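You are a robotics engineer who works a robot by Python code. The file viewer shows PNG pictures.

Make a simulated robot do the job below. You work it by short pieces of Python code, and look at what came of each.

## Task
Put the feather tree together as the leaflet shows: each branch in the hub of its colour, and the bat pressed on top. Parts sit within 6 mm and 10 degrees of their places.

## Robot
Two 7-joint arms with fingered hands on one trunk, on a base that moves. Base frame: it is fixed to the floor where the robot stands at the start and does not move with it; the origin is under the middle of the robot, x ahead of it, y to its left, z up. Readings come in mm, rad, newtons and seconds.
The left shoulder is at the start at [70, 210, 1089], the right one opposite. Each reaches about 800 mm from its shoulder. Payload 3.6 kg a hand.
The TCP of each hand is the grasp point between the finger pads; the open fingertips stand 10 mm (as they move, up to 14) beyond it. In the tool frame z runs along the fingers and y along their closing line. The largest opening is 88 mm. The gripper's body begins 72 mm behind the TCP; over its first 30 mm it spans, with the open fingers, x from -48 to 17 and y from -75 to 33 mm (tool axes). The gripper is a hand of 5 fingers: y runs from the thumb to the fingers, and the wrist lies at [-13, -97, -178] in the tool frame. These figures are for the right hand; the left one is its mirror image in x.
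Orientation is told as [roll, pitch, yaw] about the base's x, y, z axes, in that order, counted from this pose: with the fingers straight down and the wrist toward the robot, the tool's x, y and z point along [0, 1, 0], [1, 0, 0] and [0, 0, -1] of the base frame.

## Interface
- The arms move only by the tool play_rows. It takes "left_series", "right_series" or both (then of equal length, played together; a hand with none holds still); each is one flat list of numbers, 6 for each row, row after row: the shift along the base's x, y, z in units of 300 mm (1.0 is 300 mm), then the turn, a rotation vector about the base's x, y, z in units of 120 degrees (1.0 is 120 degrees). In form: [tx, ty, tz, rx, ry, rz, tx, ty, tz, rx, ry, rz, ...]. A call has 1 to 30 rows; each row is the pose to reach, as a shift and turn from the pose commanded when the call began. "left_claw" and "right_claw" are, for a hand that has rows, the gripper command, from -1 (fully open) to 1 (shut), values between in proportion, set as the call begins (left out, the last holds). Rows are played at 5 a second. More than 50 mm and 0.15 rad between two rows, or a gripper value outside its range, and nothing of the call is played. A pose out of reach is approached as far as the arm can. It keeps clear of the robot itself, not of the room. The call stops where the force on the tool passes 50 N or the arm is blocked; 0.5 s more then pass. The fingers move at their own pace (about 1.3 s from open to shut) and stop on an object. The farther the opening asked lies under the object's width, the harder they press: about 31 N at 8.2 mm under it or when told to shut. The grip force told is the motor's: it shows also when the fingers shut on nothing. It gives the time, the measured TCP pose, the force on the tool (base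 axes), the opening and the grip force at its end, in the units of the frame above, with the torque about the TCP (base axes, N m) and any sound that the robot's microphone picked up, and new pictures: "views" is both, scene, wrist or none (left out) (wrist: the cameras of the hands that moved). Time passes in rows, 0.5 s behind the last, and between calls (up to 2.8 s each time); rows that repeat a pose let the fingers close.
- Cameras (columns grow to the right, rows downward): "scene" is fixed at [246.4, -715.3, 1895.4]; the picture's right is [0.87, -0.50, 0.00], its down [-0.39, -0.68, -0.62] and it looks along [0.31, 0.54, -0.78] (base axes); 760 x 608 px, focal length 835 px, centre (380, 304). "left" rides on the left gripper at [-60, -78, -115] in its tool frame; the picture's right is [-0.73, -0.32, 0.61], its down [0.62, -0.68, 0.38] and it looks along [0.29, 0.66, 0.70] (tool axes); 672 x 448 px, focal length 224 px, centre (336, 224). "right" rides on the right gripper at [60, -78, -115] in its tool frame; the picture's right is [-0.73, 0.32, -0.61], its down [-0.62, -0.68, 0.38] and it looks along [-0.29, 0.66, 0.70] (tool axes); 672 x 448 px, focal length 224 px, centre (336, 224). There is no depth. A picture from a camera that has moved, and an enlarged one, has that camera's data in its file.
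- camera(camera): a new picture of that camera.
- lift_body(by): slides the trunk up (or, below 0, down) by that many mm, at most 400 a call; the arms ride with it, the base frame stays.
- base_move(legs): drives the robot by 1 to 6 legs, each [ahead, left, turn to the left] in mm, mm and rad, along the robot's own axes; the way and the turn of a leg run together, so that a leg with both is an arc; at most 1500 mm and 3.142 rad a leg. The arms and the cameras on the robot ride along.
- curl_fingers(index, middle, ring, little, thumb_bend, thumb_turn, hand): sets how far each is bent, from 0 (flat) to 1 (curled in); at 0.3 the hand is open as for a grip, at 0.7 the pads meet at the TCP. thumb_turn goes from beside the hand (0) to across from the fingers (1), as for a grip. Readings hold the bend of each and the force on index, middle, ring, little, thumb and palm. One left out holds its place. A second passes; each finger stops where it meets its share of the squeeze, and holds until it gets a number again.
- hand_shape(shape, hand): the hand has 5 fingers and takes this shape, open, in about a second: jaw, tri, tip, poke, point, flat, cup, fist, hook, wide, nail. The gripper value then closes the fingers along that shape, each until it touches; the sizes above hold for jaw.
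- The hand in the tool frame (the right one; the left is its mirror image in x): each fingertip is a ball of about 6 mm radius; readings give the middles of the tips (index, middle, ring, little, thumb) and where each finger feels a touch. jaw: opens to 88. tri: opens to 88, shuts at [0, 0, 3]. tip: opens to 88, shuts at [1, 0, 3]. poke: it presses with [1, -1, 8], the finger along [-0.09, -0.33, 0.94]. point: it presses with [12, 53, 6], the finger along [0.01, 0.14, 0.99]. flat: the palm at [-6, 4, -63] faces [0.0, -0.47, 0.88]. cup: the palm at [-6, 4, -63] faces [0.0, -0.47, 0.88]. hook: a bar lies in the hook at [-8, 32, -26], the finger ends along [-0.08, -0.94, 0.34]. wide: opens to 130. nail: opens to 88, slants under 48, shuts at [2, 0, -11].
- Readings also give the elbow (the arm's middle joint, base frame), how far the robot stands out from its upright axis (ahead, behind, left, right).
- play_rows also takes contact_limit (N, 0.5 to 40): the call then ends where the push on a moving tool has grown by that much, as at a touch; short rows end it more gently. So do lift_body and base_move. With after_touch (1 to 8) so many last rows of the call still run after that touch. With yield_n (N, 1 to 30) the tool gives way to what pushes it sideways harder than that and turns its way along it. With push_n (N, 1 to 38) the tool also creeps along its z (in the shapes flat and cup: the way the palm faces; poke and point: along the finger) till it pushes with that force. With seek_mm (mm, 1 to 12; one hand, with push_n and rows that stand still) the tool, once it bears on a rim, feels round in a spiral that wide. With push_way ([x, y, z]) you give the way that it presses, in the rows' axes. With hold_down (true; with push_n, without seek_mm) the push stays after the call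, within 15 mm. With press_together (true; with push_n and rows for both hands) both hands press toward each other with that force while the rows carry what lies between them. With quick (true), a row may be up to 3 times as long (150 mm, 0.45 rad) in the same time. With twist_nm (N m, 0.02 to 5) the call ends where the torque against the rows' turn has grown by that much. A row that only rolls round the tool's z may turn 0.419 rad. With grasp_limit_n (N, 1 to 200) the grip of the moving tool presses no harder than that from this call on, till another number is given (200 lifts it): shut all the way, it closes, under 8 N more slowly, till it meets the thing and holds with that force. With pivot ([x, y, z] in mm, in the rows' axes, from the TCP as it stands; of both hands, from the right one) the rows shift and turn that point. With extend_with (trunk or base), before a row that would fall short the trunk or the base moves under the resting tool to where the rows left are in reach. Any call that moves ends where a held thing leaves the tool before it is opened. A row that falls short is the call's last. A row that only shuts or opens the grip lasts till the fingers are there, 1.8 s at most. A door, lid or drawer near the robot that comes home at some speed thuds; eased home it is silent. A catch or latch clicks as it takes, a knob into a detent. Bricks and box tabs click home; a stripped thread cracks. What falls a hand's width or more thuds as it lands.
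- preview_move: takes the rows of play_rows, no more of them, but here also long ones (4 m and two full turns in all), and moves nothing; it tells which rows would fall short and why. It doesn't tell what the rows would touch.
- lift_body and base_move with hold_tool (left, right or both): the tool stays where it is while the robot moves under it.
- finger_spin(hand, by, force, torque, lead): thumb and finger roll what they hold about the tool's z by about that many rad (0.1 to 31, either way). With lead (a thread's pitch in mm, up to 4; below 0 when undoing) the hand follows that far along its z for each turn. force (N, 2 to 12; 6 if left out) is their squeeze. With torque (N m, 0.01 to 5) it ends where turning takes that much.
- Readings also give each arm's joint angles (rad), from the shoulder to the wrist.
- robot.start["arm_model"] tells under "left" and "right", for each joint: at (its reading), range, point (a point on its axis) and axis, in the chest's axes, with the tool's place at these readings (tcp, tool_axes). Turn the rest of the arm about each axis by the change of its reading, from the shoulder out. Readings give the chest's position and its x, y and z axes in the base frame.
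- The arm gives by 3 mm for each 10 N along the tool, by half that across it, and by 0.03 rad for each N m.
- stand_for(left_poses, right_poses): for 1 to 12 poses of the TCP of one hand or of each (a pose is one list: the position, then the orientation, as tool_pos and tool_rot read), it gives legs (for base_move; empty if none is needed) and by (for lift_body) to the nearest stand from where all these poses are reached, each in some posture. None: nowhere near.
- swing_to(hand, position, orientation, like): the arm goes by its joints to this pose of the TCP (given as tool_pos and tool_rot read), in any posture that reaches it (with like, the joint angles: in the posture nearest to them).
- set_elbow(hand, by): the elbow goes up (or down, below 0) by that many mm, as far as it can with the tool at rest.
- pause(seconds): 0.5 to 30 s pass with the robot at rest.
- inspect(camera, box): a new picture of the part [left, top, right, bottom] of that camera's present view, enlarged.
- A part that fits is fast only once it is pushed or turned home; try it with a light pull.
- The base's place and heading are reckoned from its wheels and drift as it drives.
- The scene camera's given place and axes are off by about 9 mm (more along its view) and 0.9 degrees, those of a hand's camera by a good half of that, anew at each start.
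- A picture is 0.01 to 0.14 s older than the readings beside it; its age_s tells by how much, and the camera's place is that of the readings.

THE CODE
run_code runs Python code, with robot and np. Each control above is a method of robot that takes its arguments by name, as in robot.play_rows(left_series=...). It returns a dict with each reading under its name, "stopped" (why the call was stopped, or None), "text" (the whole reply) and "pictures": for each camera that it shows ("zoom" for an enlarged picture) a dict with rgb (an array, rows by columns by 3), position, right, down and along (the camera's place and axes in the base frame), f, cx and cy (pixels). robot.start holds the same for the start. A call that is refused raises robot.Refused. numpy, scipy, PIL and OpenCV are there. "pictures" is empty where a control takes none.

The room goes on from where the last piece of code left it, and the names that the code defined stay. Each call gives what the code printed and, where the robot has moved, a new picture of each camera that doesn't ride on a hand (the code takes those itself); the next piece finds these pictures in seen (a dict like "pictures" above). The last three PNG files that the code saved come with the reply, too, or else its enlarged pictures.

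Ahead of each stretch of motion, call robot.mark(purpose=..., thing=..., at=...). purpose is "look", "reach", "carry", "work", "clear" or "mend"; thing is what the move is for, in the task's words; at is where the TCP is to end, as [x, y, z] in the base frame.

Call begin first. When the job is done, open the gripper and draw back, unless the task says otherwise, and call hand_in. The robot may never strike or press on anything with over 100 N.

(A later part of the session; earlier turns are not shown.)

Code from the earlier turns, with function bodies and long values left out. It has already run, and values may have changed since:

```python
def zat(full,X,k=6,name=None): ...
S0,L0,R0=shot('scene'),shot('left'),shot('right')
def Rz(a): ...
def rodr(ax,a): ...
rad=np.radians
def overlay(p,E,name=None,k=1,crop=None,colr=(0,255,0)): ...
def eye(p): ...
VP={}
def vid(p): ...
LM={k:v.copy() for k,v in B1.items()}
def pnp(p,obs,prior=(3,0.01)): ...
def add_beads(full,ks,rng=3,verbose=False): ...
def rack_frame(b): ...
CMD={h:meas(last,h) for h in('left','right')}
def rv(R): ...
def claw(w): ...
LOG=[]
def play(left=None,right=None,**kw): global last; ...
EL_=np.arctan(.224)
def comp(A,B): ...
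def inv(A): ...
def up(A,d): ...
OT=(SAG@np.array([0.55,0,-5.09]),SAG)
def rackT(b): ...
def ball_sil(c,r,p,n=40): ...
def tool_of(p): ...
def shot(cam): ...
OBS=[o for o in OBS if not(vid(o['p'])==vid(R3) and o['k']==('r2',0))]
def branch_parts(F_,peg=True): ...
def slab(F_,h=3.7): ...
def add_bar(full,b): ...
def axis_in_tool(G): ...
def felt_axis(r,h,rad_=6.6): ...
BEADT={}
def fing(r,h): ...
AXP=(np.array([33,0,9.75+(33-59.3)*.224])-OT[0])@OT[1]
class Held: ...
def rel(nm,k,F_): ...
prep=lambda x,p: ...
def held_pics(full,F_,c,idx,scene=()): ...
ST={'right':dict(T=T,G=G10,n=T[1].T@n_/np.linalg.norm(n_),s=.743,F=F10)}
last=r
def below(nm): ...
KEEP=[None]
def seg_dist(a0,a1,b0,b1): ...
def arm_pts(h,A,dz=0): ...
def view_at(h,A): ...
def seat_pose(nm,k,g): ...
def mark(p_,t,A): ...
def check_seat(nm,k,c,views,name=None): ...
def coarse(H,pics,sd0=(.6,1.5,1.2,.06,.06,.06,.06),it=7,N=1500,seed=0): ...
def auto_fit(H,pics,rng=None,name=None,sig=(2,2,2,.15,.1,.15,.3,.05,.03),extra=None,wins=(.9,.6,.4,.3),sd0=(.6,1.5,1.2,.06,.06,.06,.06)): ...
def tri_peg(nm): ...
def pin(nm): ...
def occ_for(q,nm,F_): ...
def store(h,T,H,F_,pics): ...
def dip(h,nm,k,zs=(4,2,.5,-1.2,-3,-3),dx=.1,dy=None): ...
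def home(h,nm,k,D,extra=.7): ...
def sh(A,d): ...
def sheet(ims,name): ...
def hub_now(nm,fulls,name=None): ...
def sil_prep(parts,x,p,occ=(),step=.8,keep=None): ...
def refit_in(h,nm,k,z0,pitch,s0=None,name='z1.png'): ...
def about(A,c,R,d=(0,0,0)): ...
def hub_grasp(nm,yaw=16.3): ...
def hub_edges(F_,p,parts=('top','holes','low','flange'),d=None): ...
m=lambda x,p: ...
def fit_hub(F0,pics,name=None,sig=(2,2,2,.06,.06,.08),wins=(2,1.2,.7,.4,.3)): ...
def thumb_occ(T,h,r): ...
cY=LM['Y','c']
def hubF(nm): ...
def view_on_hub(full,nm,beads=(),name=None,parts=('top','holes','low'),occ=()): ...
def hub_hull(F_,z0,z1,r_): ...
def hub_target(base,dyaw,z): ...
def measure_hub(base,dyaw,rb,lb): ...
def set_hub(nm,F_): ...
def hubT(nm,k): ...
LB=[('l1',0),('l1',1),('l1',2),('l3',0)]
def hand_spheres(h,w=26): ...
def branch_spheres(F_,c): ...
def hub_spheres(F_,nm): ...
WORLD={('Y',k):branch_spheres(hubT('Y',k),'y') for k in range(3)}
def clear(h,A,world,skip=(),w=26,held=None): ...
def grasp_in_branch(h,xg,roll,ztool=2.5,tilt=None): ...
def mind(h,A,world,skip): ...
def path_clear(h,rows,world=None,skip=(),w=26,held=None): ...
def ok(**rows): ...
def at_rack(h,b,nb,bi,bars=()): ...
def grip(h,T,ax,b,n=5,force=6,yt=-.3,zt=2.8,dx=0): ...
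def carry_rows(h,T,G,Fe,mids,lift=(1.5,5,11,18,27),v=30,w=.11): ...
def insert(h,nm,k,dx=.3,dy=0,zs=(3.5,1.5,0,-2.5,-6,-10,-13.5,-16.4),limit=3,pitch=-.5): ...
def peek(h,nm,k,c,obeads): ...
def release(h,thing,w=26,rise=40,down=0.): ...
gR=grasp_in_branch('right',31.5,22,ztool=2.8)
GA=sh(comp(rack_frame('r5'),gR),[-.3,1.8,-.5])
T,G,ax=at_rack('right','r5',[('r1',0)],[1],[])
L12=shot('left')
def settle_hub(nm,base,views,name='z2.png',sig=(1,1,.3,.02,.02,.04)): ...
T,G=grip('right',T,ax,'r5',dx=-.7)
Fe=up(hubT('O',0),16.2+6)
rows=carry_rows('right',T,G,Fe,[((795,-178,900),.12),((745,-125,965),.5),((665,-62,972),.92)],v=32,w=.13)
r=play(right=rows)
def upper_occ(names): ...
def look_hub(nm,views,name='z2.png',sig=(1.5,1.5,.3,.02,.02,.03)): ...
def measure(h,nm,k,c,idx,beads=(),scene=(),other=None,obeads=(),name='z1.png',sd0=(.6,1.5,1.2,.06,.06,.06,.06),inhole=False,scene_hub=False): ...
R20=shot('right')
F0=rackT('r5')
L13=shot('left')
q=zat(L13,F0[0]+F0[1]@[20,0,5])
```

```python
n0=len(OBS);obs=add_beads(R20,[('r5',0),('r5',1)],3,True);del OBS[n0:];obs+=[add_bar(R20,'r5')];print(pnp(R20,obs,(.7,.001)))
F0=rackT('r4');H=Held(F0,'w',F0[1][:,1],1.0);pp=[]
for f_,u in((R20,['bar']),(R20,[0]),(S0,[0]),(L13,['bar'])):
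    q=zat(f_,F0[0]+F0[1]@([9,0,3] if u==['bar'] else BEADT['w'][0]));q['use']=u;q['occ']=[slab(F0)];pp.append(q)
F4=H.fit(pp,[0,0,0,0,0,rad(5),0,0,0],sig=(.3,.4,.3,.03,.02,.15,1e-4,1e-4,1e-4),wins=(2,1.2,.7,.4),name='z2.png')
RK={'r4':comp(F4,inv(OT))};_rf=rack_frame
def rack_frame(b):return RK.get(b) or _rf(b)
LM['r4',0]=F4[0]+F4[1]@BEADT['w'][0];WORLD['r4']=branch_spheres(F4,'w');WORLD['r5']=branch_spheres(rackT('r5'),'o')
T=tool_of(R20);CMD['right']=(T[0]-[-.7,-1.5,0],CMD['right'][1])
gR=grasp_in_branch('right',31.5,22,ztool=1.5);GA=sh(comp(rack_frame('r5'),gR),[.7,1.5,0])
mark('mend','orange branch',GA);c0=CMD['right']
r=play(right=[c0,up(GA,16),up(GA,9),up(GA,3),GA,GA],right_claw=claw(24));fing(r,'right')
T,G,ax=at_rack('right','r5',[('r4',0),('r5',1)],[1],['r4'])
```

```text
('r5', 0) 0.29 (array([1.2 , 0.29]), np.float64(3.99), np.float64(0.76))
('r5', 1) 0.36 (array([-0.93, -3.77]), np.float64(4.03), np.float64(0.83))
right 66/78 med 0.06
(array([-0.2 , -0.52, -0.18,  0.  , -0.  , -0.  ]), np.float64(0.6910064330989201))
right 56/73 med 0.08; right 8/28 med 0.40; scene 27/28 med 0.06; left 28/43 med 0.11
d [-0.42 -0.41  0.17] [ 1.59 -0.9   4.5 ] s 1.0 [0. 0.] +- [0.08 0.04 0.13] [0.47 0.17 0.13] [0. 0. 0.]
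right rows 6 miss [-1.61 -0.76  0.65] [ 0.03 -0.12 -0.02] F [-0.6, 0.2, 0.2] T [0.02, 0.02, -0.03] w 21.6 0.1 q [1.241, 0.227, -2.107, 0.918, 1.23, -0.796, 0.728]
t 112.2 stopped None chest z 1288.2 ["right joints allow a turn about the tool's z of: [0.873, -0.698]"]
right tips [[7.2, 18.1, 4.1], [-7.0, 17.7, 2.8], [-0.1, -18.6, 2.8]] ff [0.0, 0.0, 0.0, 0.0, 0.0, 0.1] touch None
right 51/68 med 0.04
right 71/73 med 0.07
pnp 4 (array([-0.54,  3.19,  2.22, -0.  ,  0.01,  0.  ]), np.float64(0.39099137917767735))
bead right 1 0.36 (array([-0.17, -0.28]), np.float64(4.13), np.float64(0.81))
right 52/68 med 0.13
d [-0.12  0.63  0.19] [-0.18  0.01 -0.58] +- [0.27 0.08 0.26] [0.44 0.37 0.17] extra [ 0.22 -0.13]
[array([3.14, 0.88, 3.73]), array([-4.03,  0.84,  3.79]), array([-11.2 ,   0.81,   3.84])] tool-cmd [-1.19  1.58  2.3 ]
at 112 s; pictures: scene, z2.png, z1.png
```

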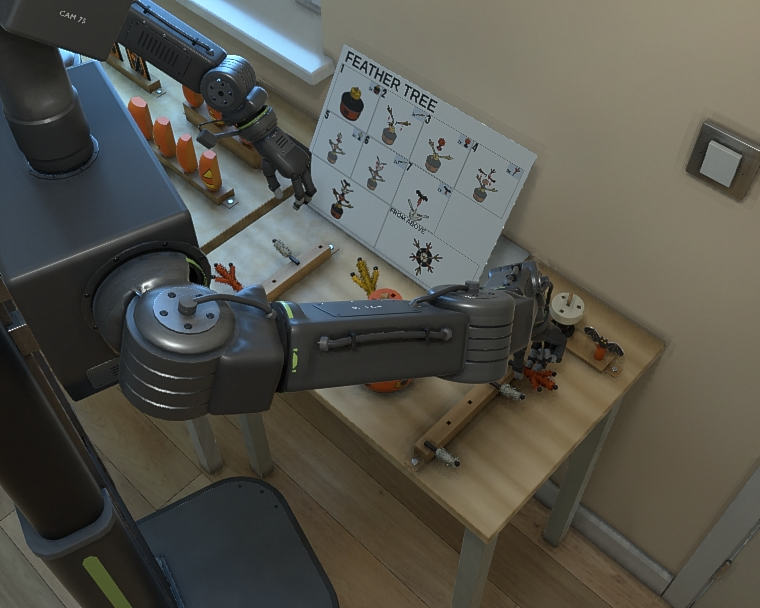

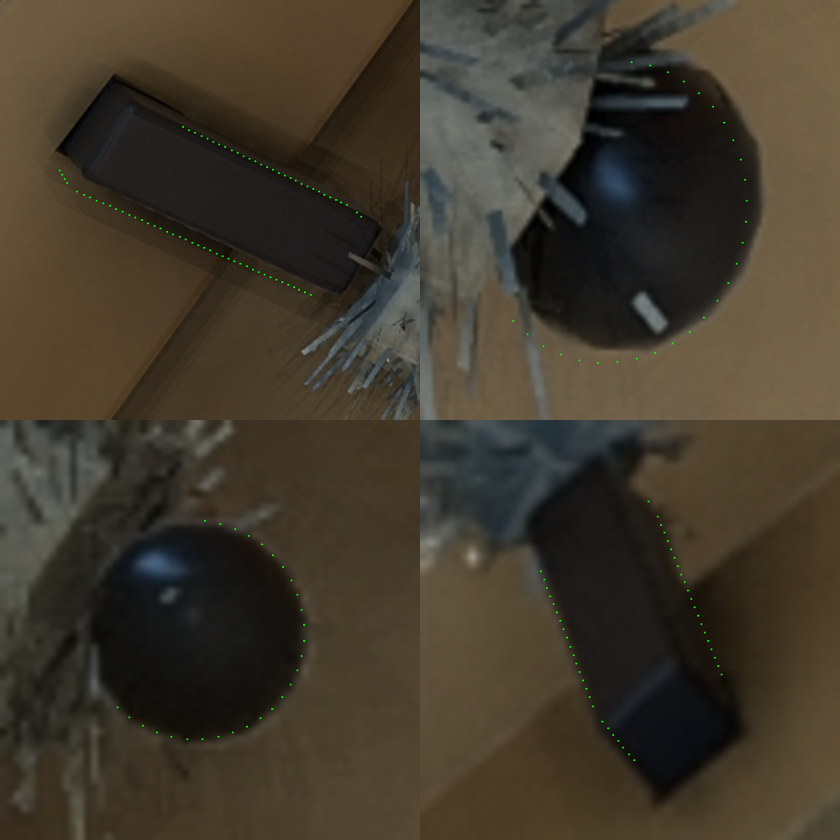

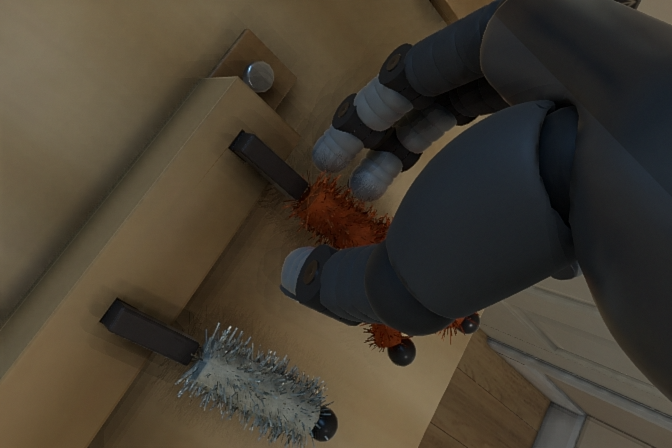

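```python
R21=shot('right');VP.pop(vid(R21),None);T,G,ax=at_rack('right','r5',[],[1],[])
L14=shot('left');VP.pop(vid(L14),None);view_on_hub(L14,'Y',LB,occ=upper_occ('O'))
tips=T[0]+np.array(last['right_fingertips'])@T[1].T;Fo=rack_frame('r5');q=zat(L14,T[0])
axp=np.array([Fo[0]+Fo[1]@[x,0,9.75+(x-59.3)*.224] for x in(22,31.5,40)])
overlay(q,np.concatenate([ball_sil(tips[i],5.5,q,30) for i in(0,1,4)]+[axp,branch_parts(rackT('r5'),False)[0]]),'z2.png',crop=1.5)
qs=zat(S0,T[0]);overlay(qs,np.concatenate([ball_sil(tips[i],5.5,qs,30) for i in(0,1,4)]+[axp]),'z3.png',crop=1.8);
```

```text
right 56/68 med 0.05
pnp 1 (array([ 0.61,  0.78, -0.05,  0.  ,  0.  ,  0.  ]), np.float64(0.00761986835554751))
bead right 1 0.33 (array([-6.27, -3.4 ]), np.float64(4.06), np.float64(0.81))
right 52/65 med 0.06
d [-0.34  0.08 -0.19] [-0.07  0.6  -0.11] +- [0.26 0.08 0.26] [0.44 0.35 0.17] extra [0.31 0.17]
[array([ 4.8 , -0.5 ,  1.52]), array([-2.37, -0.48,  1.6 ]), array([-9.55, -0.46,  1.68])] tool-cmd [-0.51 -0.35 -0.49]
view left [-0.33  0.26 -0.24] [0.   0.03 0.01] inl 60 of 118 beads 4
at 112 s; pictures: z1.png, z2.png, z3.png
```

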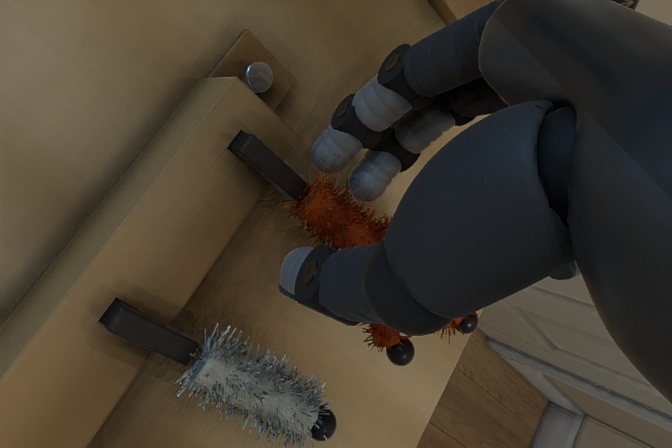

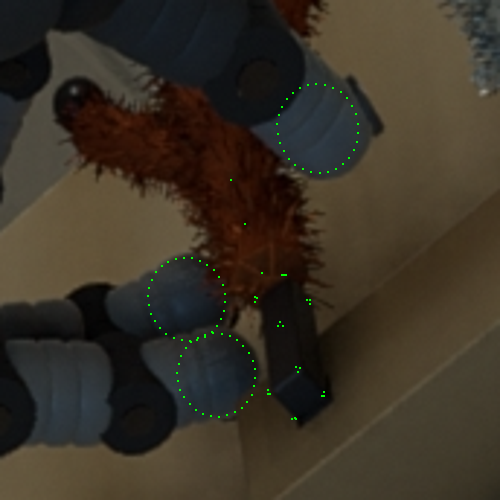

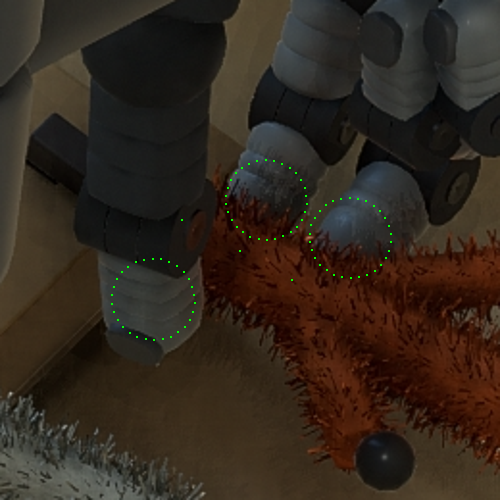

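```python
T,G=grip('right',T,ax,'r5',force=6.5,yt=-.5,zt=1.5,dx=-.5)
print(last['right_force'])
```

```text
right rows 5 miss [-1.84 -0.66  0.94] [ 0.03 -0.12 -0.02] F [0.1, 0.4, -0.2] T [-0.01, -0.04, -0.03] w 6.7 6.5 q [1.243, 0.229, -2.107, 0.922, 1.229, -0.796, 0.73]
t 113.8 stopped None chest z 1288.2 ["right joints allow a turn about the tool's z of: [0.873, -0.698]"]
right tips [[8.4, 10.0, 4.5], [-8.2, 11.1, 3.2], [0.3, -11.1, 2.9]] ff [4.7, 2.1, 0.0, 0.1, 6.7, 0.0] touch [[7.6, 5.6, 2.8], [-7.6, 5.9, 1.9], None, None, [0.1, -7.4, 1.4]]
felt [ 0.05 -0.91 -0.36]
[0.1, 0.4, -0.2]
at 114 s; pictures: scene
```

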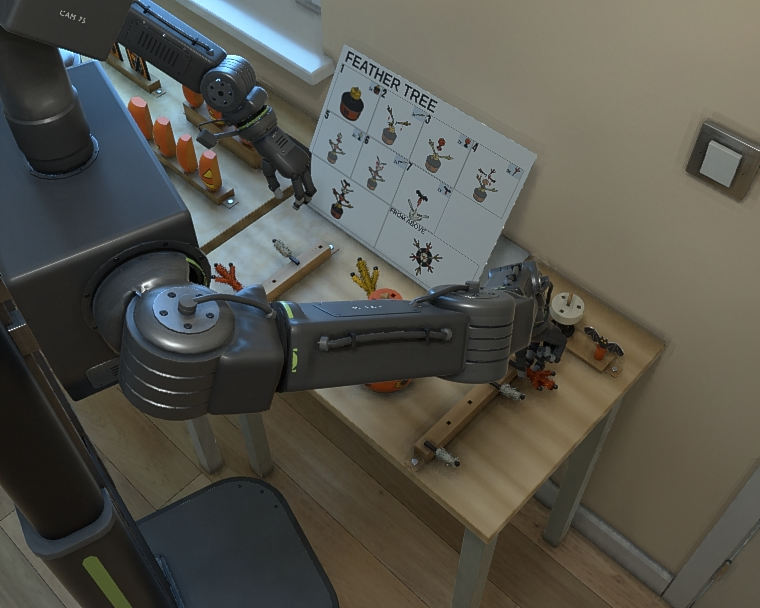

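```python
mark('carry','orange branch',seat_pose('O',0,gR));A=CMD['right']
r=play(right=[up(A,d) for d in(1.5,4.5,8.5,13,18,23,27)],contact_limit=3);fing(r,'right');print(felt_axis(r,'right'))
R22=shot('right');F0=comp(tool_of(R22),G);q=zat(R22,F0[0]+F0[1]@[10,0,-4],k=4);H=Held(F0,'o',tool_of(R22)[1][:,1],.75);q['use']=['L'];overlay(q,H.prep(np.zeros(9),q)(np.zeros(9)),'z1.png');
```

```text
right rows 7 miss [-1.44 -0.66  0.54] [-0.08 -0.15  0.02] F [1.0, -0.1, 0.6] T [0.01, 0.01, 0.03] w 6.4 6.8 q [1.309, 0.281, -2.096, 1.045, 1.21, -0.848, 0.771]
t 115.9 stopped None chest z 1288.2 ["right joints allow a turn about the tool's z of: [1.047, -0.873]"]
right tips [[7.0, 8.4, 2.9], [-8.2, 11.1, 3.2], [-1.8, -10.5, 3.1]] ff [3.4, 2.3, 0.0, 0.0, 5.7, 0.1] touch [[7.3, 3.2, 2.8], [-7.3, 6.3, 1.2], None, None, [-0.6, -6.1, 2.2]]
[-0.3  -0.61  0.77]
at 116 s; pictures: scene, z1.png
```

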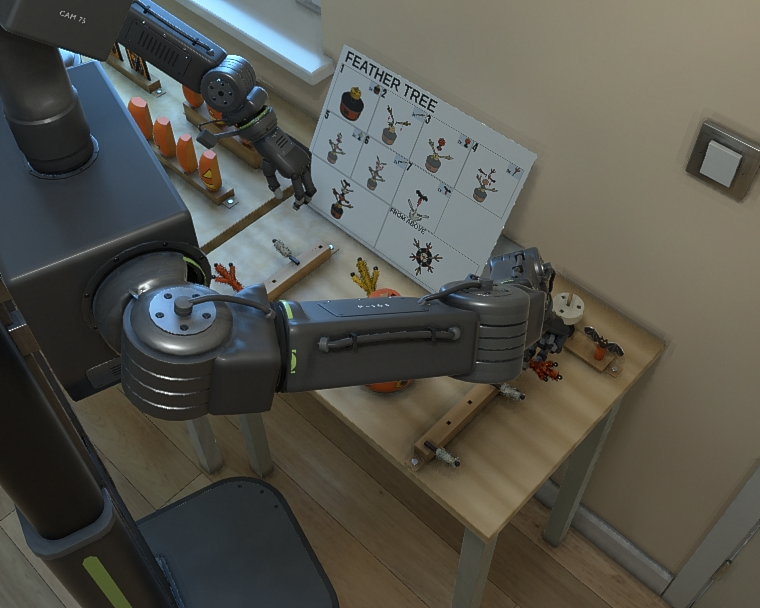

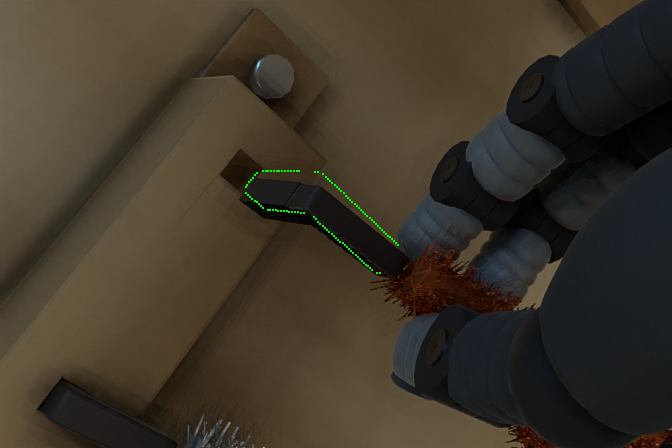

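```python
T=tool_of(R22);F0=comp(T,G);H=Held(F0,'o',T[1][:,1],.78);pics=held_pics(R22,F0,'o',[1]);L15=shot('left');view_on_hub(L15,'Y',LB,occ=upper_occ('O'))
for f_,u in((S0,[0,1,2]),(L15,['L'])):
    q=zat(f_,F0[0]+F0[1]@([5,0,-4] if u==['L'] else BEADT['o'][u].mean(0)));q['use']=u;pics.append(q)
F_=auto_fit(H,pics,name='z3.png',sd0=(.6,1.5,1.2,.08,.06,.1,.08));store('right',T,H,F_,pics);G=ST['right']['G']
WORLD.pop('r5');Fe=up(hubT('O',0),16.2+6)
rows=carry_rows('right',T,G,Fe,[((795,-178,900),.12),((745,-125,965),.5),((665,-62,972),.92)],lift=(4,),v=32,w=.13)
assert path_clear('right',rows[:-3],w=10,held=branch_spheres(G,'o'))>5;ok(right=rows)
assert abs(axis_in_tool(G)[1][2]-1.5)<2.5
r=play(right=rows);fing(r,'right');assert not r['stopped']
D=measure('right','O',0,'o',[1],[('l3',0),('l1',1),('l1',2)],other=[['L']],obeads=LB)
```

```text
view left [-0.36  0.3  -0.25] [0.01 0.03 0.01] inl 61 of 118 beads 4
coarse [ 0.21  0.68 -0.6 ] [-0.48  5.13  7.07] -0.02 score 0.9
right 93/110 med 0.07; right 20/28 med 0.11; scene 72/84 med 0.07; left 32/102 med 0.51
d [ 0.41 -1.92  1.07] [1.72 2.52 4.68] s 0.695 [-0.05 -0.05] +- [0.08 0.09 0.14] [0.27 0.2  0.14] [0.01 0.   0.01]
axis [array([ 4.31, -0.68,  1.27]), array([-2.84, -0.08,  1.37]), array([-9.99,  0.51,  1.46])]
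clearance [((20.9, 'O', 38), 13), ((26.0, 'O', 38), 12.5), ((32.5, 'r4', 42), -0.5)]
every row is in reach
right rows 17 miss [-1.29  0.43  1.48] [0.12 0.25 0.1 ] F [0.7, -0.7, -0.5] T [0.01, 0.01, -0.03] w 5.5 6.3 q [1.7, 0.328, -2.108, 1.908, 1.215, -0.745, -0.101]
t 119.5 stopped None chest z 1286.1 ["right joints allow a turn about the tool's z of: [1.047, -1.92]"]
right tips [[7.6, 8.4, 3.8], [-8.2, 11.1, 3.2], [-0.7, -10.2, 2.5]] ff [3.2, 2.4, 0.0, 0.0, 5.7, 0.0] touch [[8.1, 4.0, 3.1], [-9.4, 7.0, 2.7], None, None, [-0.1, -4.6, 1.6]]
view right [-0.26 -0.61  0.03] [-0.01  0.02  0.05] inl 45 of 64 beads 1
view left [-0.34  0.26 -0.2 ] [0.01 0.03 0.01] inl 62 of 118 beads 4
right 138/184 med 0.06; left 117/184 med 0.13
d [-0.19  0.99  0.22] [ 0.31  0.04 -0.15] +- [0.03 0.03 0.03] [0.09 0.1  0.13]
O on Y [-0.91 -1.8  70.12] [ 1.92 -0.7  -0.2 ]
coarse [-0.43  0.24  0.42] [-0.65  0.89  1.87] -0.04 score 0.96
right 97/112 med 0.02; right 20/28 med 0.10; left 142/155 med 0.04
d [-0.66 -0.29  0.66] [-1.55  0.02  0.4 ] s 0.635 [-0.03 -0.03] +- [0.03 0.1  0.06] [0.33 0.17 0.29] [0.01 0.01 0.01]
origin [-0.04 -0.29 23.6 ] tip [-0.08 -0.77  7.4 ] rot [-1.69  0.15  0.72]
axis [array([ 4.77, -0.95,  0.51]), array([-2.38, -0.27,  0.57]), array([-9.52,  0.42,  0.62])]
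tool-cmd [-1.27 -0.29  0.78]
at 119 s; pictures: scene, z3.png, z2.png, z1.png
```

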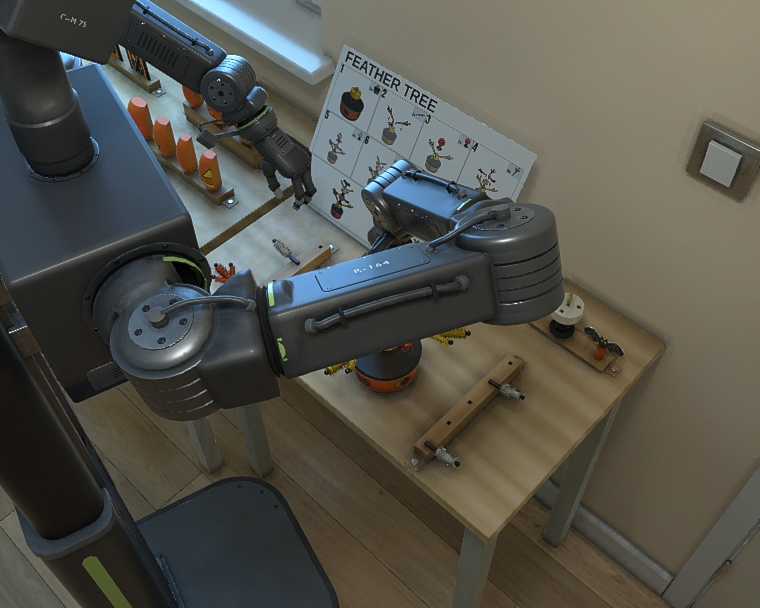

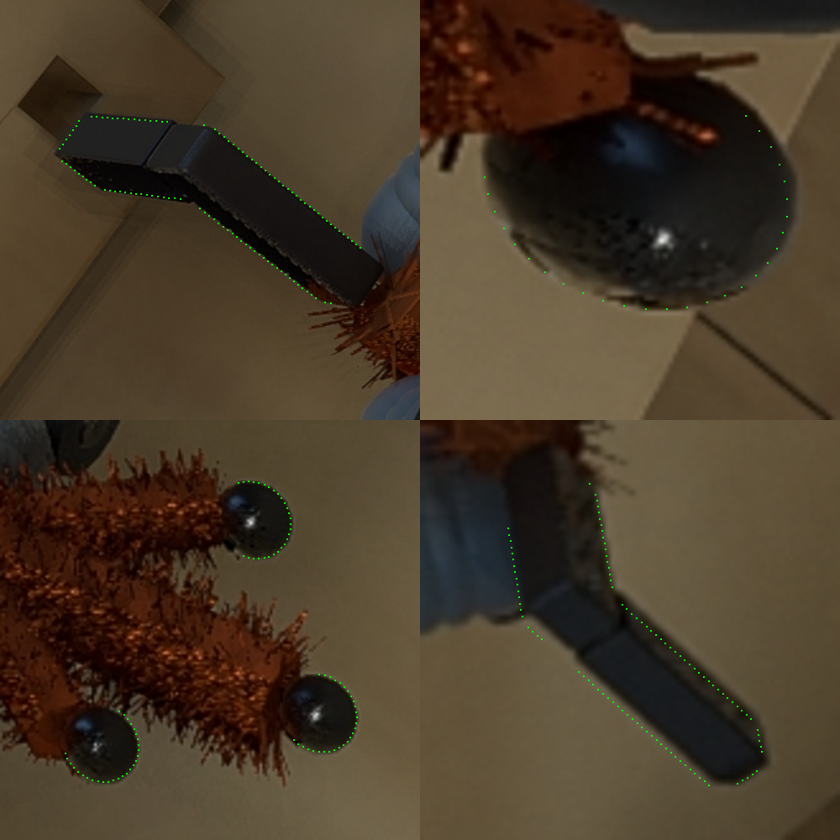

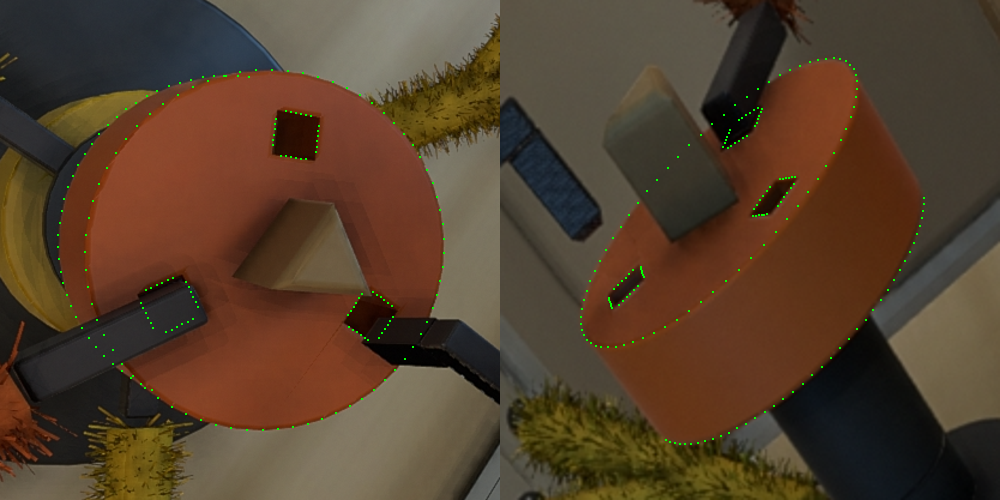

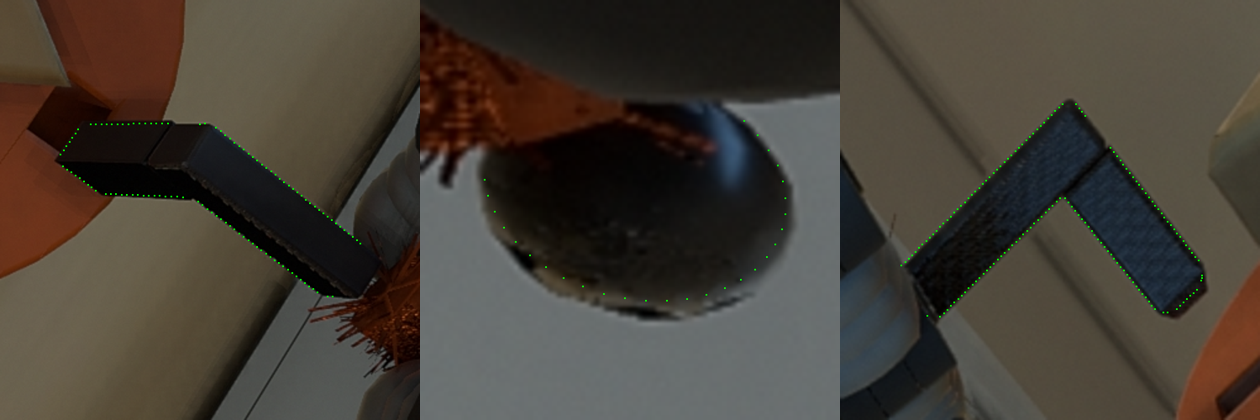

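```python
r=insert('right','O',0)
print(r['stopped'])
peek('right','O',0,'o',LB)
```

```text
right rows 9 miss [-1.93 -1.4   1.6 ] [-0.17  0.1   0.33] F [0.6, -1.2, 0.8] T [-0.03, 0.06, 0.0] w 7.6 4.5 q [1.632, 0.335, -2.122, 1.883, 1.122, -0.71, -0.061]
t 121.9 stopped None chest z 1286.1 ["right joints allow a turn about the tool's z of: [1.047, -1.92]"]
right tips [[6.4, 6.0, 2.9], [-8.6, 10.9, 3.4], [-1.3, -9.0, 1.9]] ff [1.4, 2.3, 0.0, 0.0, 4.2, 0.0] touch [[4.3, 2.9, -0.3], [-8.7, 7.5, 4.5], None, None, [-1.5, -5.6, 0.8]]
None
view right [ 1.51 -3.22  0.04] [-0.04 -0.   -0.04] inl 76 of 184 beads 0
view left [-0.78  1.51  0.03] [-0.27 -0.06 -0.  ] inl 35 of 184 beads 4
at 122 s; pictures: scene, z1.png
```

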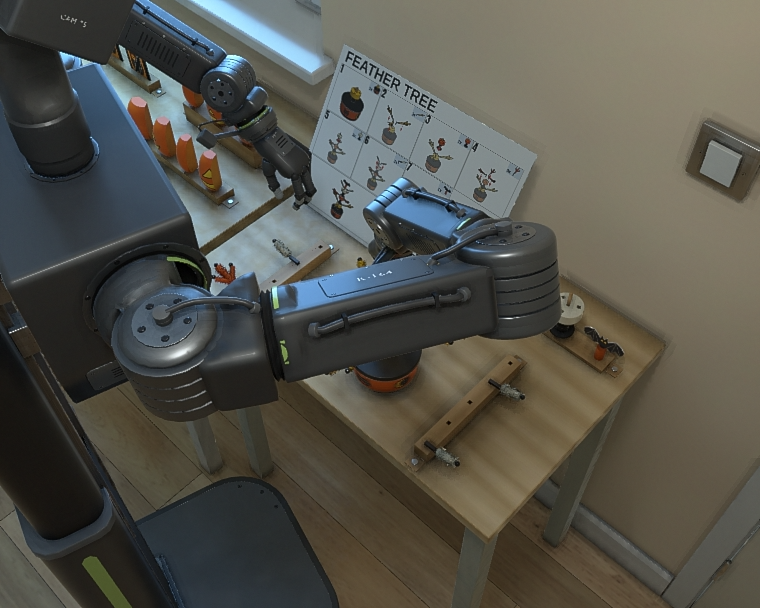

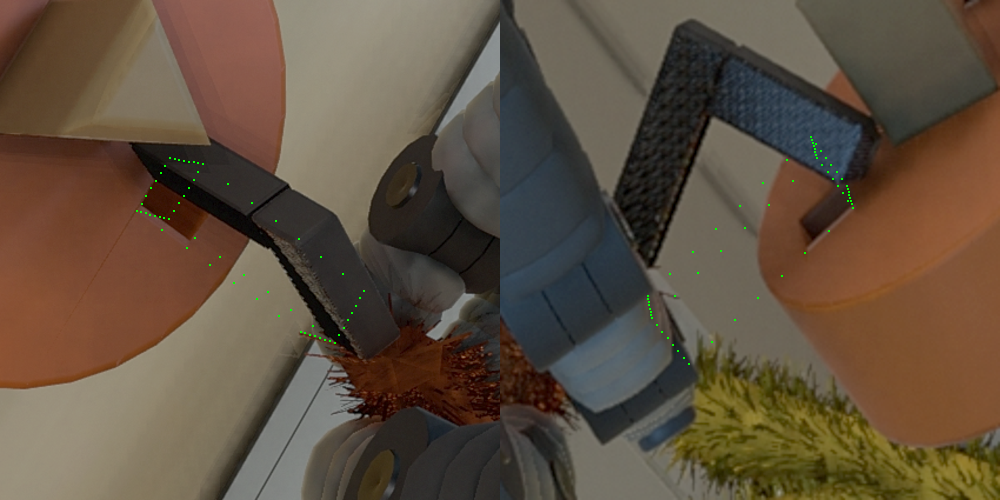

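```python
import inspect as _i
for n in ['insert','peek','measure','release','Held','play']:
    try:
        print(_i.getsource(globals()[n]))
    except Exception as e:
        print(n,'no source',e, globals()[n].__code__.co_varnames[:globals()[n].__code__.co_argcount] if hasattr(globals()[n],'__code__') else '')
pr=robot.camera(camera='right')['pictures']['right']; pl=robot.camera(camera='left')['pictures']['left']
from PIL import Image
Image.fromarray(pr['rgb']).resize((1344,896),Image.LANCZOS).save('a.png')
Image.fromarray(pl['rgb']).resize((1344,896),Image.LANCZOS).save('b.png')
print(ST['right'].keys() if isinstance(ST['right'],dict) else type(ST['right']))
```

```text
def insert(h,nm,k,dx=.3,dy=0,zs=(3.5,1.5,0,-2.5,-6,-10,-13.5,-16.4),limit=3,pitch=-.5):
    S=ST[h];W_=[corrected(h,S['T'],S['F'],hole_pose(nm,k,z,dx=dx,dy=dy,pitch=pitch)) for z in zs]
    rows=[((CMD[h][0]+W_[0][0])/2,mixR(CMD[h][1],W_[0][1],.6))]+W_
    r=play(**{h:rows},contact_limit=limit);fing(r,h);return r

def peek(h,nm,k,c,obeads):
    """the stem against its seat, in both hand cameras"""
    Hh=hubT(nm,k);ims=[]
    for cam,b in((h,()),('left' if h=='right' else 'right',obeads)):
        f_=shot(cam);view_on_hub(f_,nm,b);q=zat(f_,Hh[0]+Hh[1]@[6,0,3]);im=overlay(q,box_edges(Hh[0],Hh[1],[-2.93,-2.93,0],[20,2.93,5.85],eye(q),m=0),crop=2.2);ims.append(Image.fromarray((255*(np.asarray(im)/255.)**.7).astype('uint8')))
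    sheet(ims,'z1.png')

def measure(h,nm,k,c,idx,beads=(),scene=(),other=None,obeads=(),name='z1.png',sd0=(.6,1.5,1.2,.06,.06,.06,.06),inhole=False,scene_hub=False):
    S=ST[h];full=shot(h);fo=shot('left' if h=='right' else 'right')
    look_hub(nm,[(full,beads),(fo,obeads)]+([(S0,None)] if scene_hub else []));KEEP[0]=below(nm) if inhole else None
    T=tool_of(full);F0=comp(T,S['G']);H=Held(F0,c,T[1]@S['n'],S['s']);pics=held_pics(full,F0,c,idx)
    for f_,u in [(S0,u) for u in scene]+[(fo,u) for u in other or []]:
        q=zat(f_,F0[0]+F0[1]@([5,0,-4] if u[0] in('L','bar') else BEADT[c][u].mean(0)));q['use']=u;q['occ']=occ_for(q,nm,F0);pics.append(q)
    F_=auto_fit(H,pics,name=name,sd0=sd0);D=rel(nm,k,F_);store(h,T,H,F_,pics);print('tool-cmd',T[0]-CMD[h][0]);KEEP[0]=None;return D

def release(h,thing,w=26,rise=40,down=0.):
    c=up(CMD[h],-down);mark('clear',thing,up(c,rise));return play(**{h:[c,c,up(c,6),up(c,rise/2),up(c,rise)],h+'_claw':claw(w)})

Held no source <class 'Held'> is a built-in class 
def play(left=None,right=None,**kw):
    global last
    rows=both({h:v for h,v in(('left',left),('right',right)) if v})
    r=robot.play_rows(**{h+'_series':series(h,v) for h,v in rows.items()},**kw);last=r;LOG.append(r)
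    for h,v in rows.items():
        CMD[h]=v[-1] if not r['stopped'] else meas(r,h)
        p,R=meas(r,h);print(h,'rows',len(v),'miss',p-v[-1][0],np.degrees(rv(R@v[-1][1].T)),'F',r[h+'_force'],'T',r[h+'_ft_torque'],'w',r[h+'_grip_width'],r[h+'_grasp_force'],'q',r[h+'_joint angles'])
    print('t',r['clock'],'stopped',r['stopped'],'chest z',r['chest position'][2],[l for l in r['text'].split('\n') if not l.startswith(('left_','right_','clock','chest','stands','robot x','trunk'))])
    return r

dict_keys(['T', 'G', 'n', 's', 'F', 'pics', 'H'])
at 122 s; pictures: a.png, b.png
```

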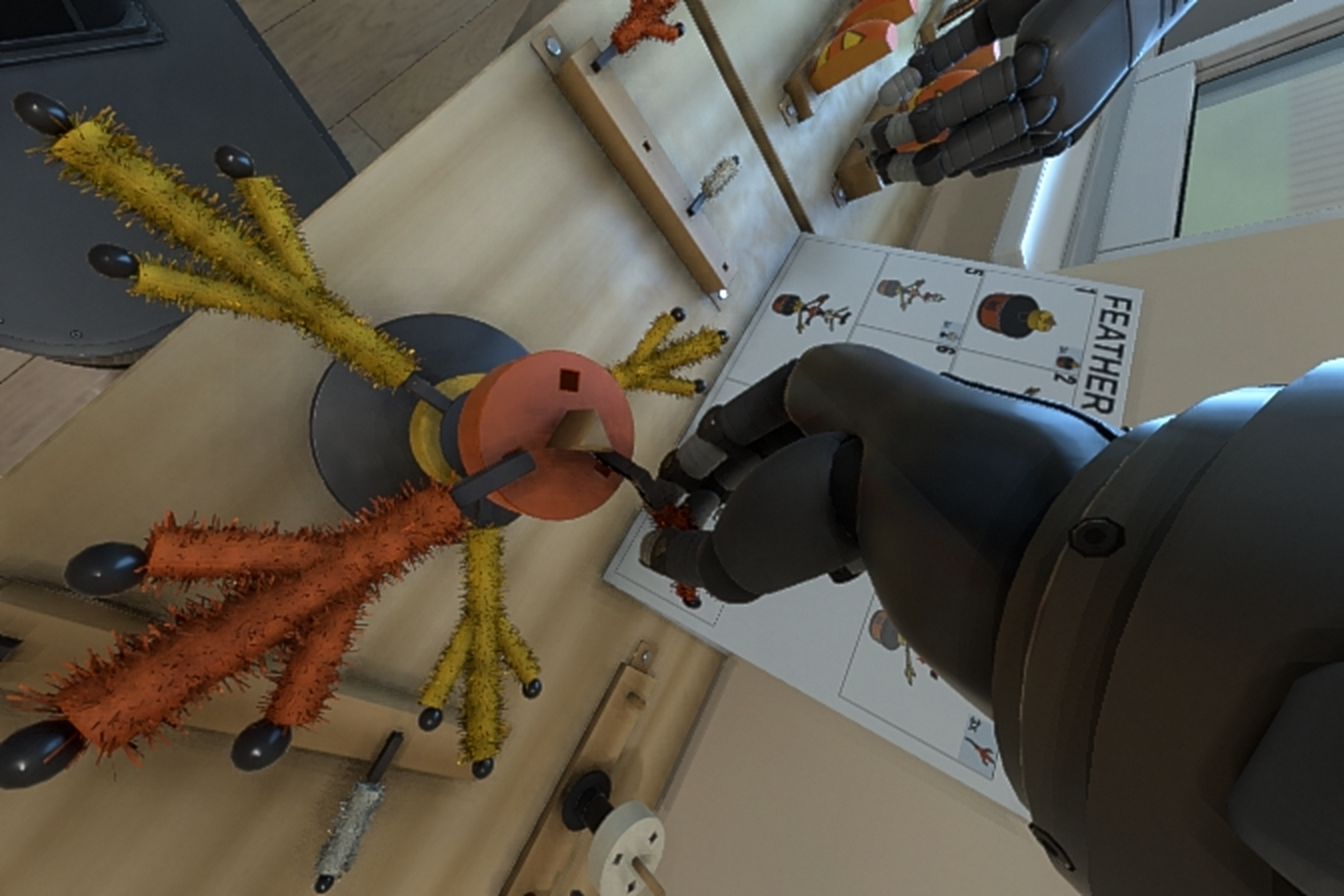

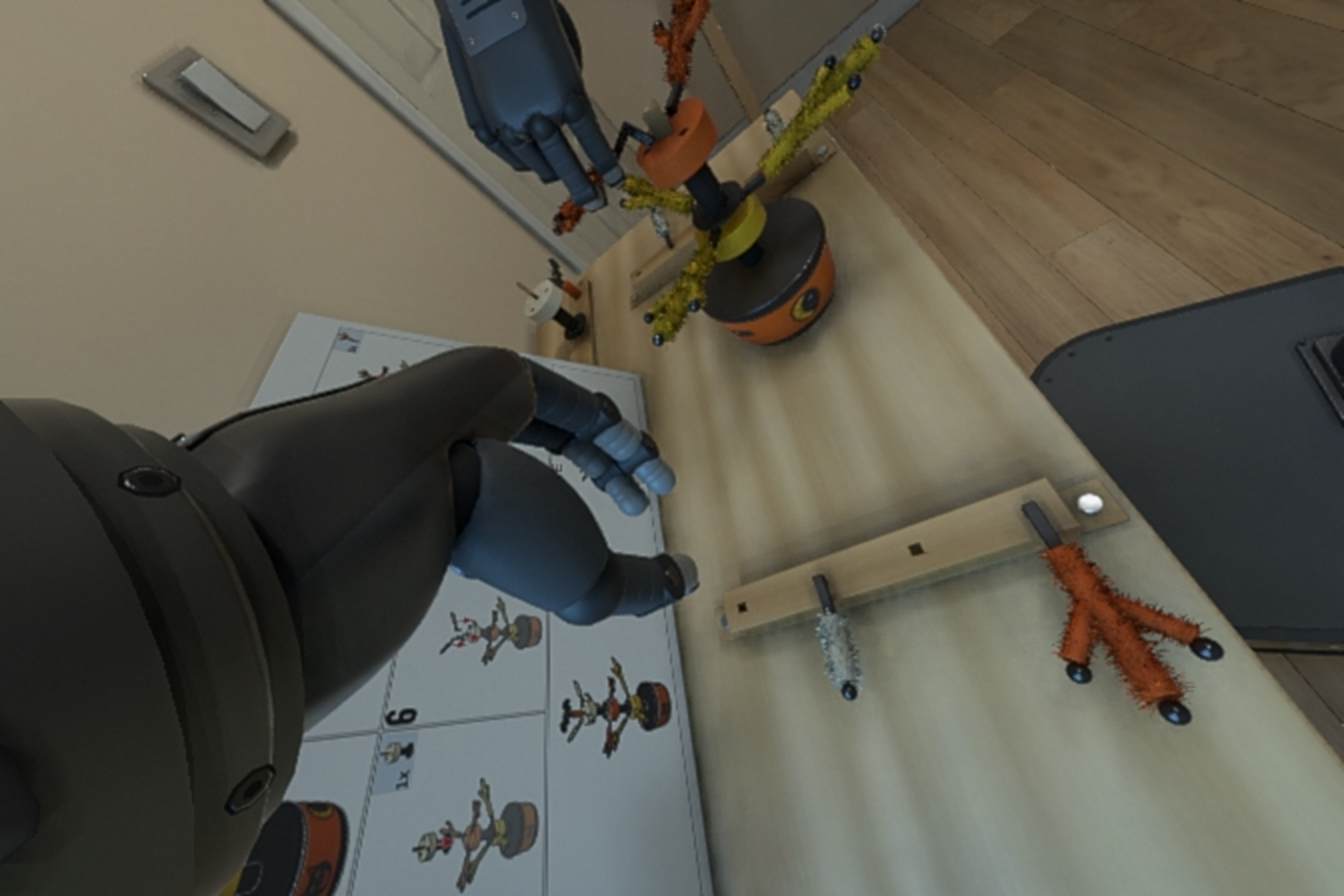

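```python
S_old=dict(ST['right'])
Rr=shot('right');Ll=shot('left')
look_hub('O',[(Rr,()),(Ll,LB)])
T=tool_of(Rr);F0=comp(T,S_old['G']);print('if rigid:');rel('O',0,F0);print('tool-cmd now',T[0]-CMD['right'][0])
Hh=hubT('O',0)
qa=zat(Rr,Hh[0]+Hh[1]@[15,0,3],k=5,name='a.png');qb=zat(Ll,Hh[0]+Hh[1]@[25,0,0],k=4,name='b.png')
for l in LOG[-4:]:print(l['clock'],l['right_tool_pos'] if 'right_tool_pos' in l else [k for k in l][:30])
```

```text
view right [ 0.05 -0.46 -0.24] [-0.01  0.   -0.  ] inl 48 of 70 beads 0
view left [-0.43  0.32 -0.24] [0.01 0.02 0.  ] inl 59 of 114 beads 4
right 131/184 med 0.05; left 107/184 med 0.15
d [-0.77  3.89  0.  ] [-3.79 -0.72  0.34] +- [0.03 0.03 0.03] [0.11 0.12 0.14]
O on Y [-1.67  2.09 70.24] [-1.87 -1.42  0.11]
if rigid:
origin [-0.06 -4.89 -1.61] tip [ -0.11  -3.89 -17.78] rot [ 3.53  0.2  -0.21]
tool-cmd now [-1.9  -1.38 -0.13]
113.8 [807.5, -193.2, 796.4]
115.9 [807.9, -193.2, 823.0]
119.5 [674.3, -44.6, 968.5]
121.9 [673.9, -45.9, 945.2]
at 122 s; pictures: z2.png, a.png, b.png
```

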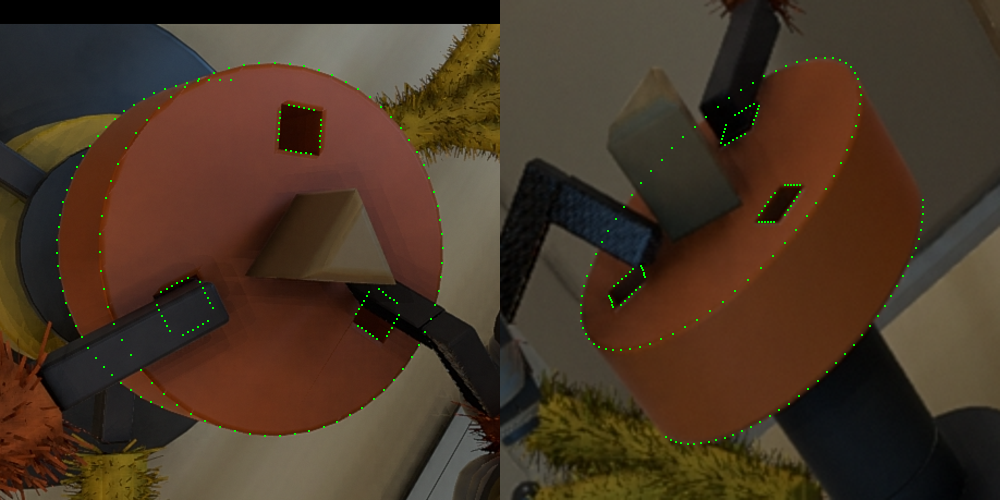

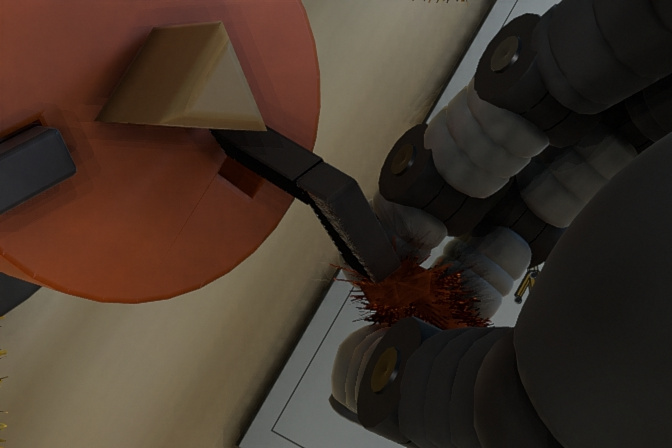

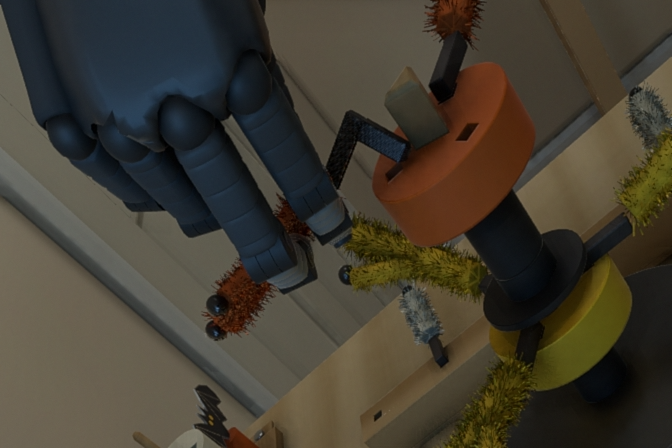

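```python
c_=F0[0]+F0[1]@AXP
ims=[]
for a in (30,38):
    F1=about(F0,c_,rodr(F0[1][:,1],rad(a)));print(a);rel('O',0,F1)
    pts=np.concatenate(branch_parts(F1)+[F1[0]+BEADT['o']@F1[1].T])
    for q in(qa,qb):ims.append(overlay(q,pts))
W_=Image.new('RGB',(1344,896))
for i,im in enumerate(ims):W_.paste(im,((i%2)*672,(i//2)*448))
Image.fromarray((255*(np.asarray(W_)/255.)**.7).astype('uint8')).save('a.png')
print(EL_)
```

```text
30
origin [-0.46 -5.96 15.83] tip [-8.61 -5.07  1.85] rot [ 3.51 30.19  0.72]
38
origin [ 0.97 -6.25 20.31] tip [-9.05 -5.43  7.6 ] rot [ 3.47 38.19  0.97]
0.22036242435665723
at 122 s; pictures: a.png
```

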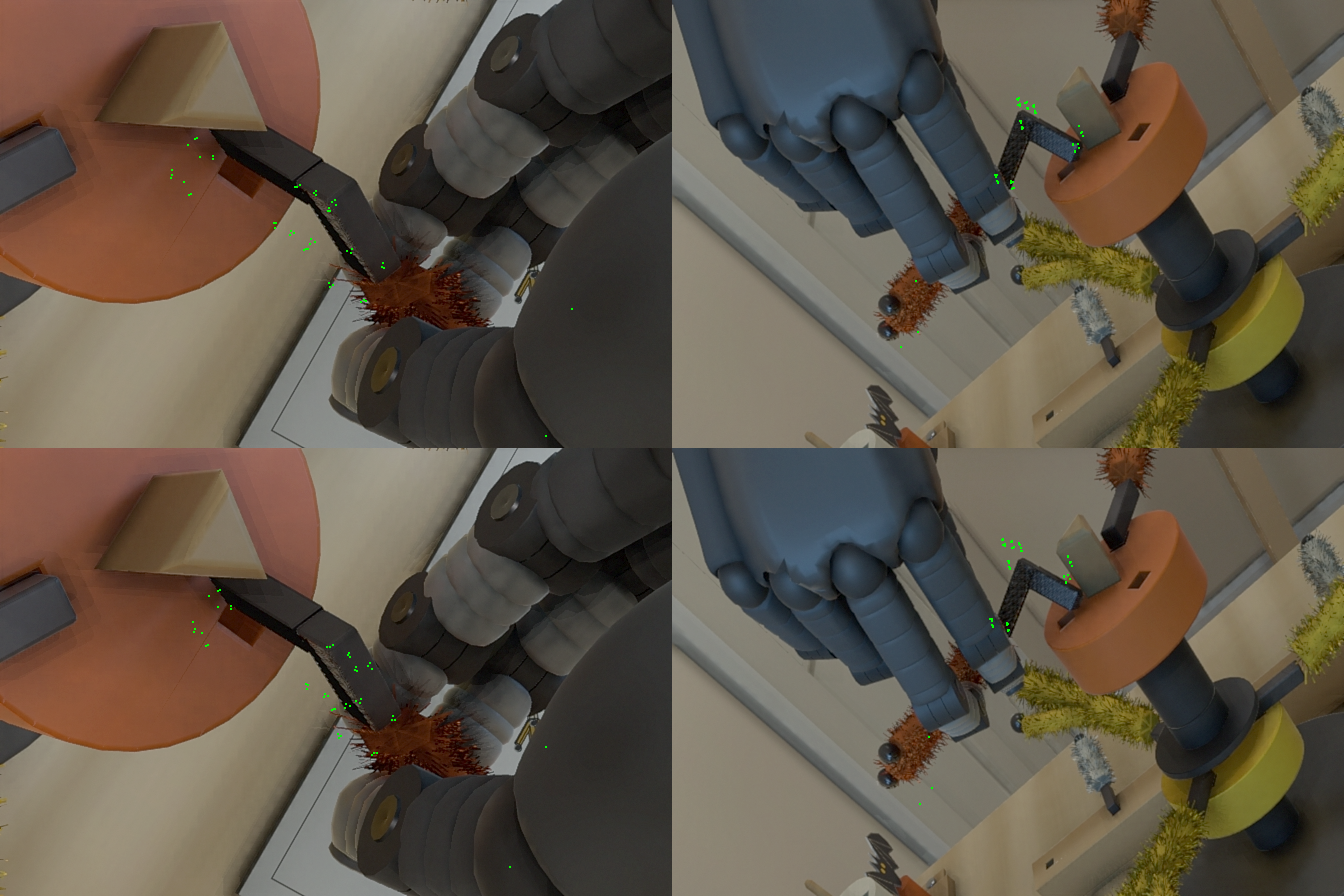

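```python
ay=T[1][:,1]*np.sign(T[1][:,1]@F0[1][:,1])
for a in (28,31,34):
    F1=about(F0,c_,rodr(ay,rad(a)));print(a);rel('O',0,F1)
F1=about(F0,c_,rodr(ay,rad(31)))
H=Held(F1,'o',T[1]@S_old['n'],S_old['s'])
q1=zat(Rr,F1[0]+F1[1]@[5,0,-4]);q1['use']=['L'];q1['occ']=[tri_peg('O')]
q2=zat(Ll,F1[0]+F1[1]@[5,0,-4]);q2['use']=['L']
q3=zat(Ll,F1[0]+F1[1]@BEADT['o'].mean(0));q3['use']=[0,2]
q4=zat(Rr,F1[0]+F1[1]@BEADT['o'][1]);q4['use']=[1]
sheet([overlay(q,H.prep(np.zeros(9),q)(np.zeros(9)),crop=1.8) for q in (q1,q2,q3,q4)],'a.png')
F_=auto_fit(H,[q1,q2,q3],name='z1.png',sd0=(1,1.5,1.5,.08,.08,.08,.06));rel('O',0,F_)
```

```text
28
origin [-0.37  0.19 13.86] tip [-7.25  3.14 -0.51] rot [ 8.71 26.11 -9.48]
31
origin [ 0.05  0.63 15.51] tip [-7.46  3.85  1.52] rot [  9.26  28.89 -10.47]
34
origin [ 0.57  1.06 17.14] tip [-7.57  4.53  3.57] rot [  9.81  31.67 -11.46]
coarse [0.38 0.18 1.55] [ 7.29 -1.55  5.88] 0.06 score 0.87
right 57/77 med 0.04; left 127/155 med 0.08; left 37/56 med 0.07
d [ 0.62 -1.46  0.58] [ 7.08 -1.91  5.34] s 0.69 [-0.1   0.09] +- [0.03 0.17 0.07] [0.23 0.13 0.31] [0.01 0.01 0.01]
origin [ 0.54 -0.98 15.55] tip [-6.1   4.1   1.68] rot [17.29 25.86 -7.18]
at 122 s; pictures: a.png, z1.png
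```

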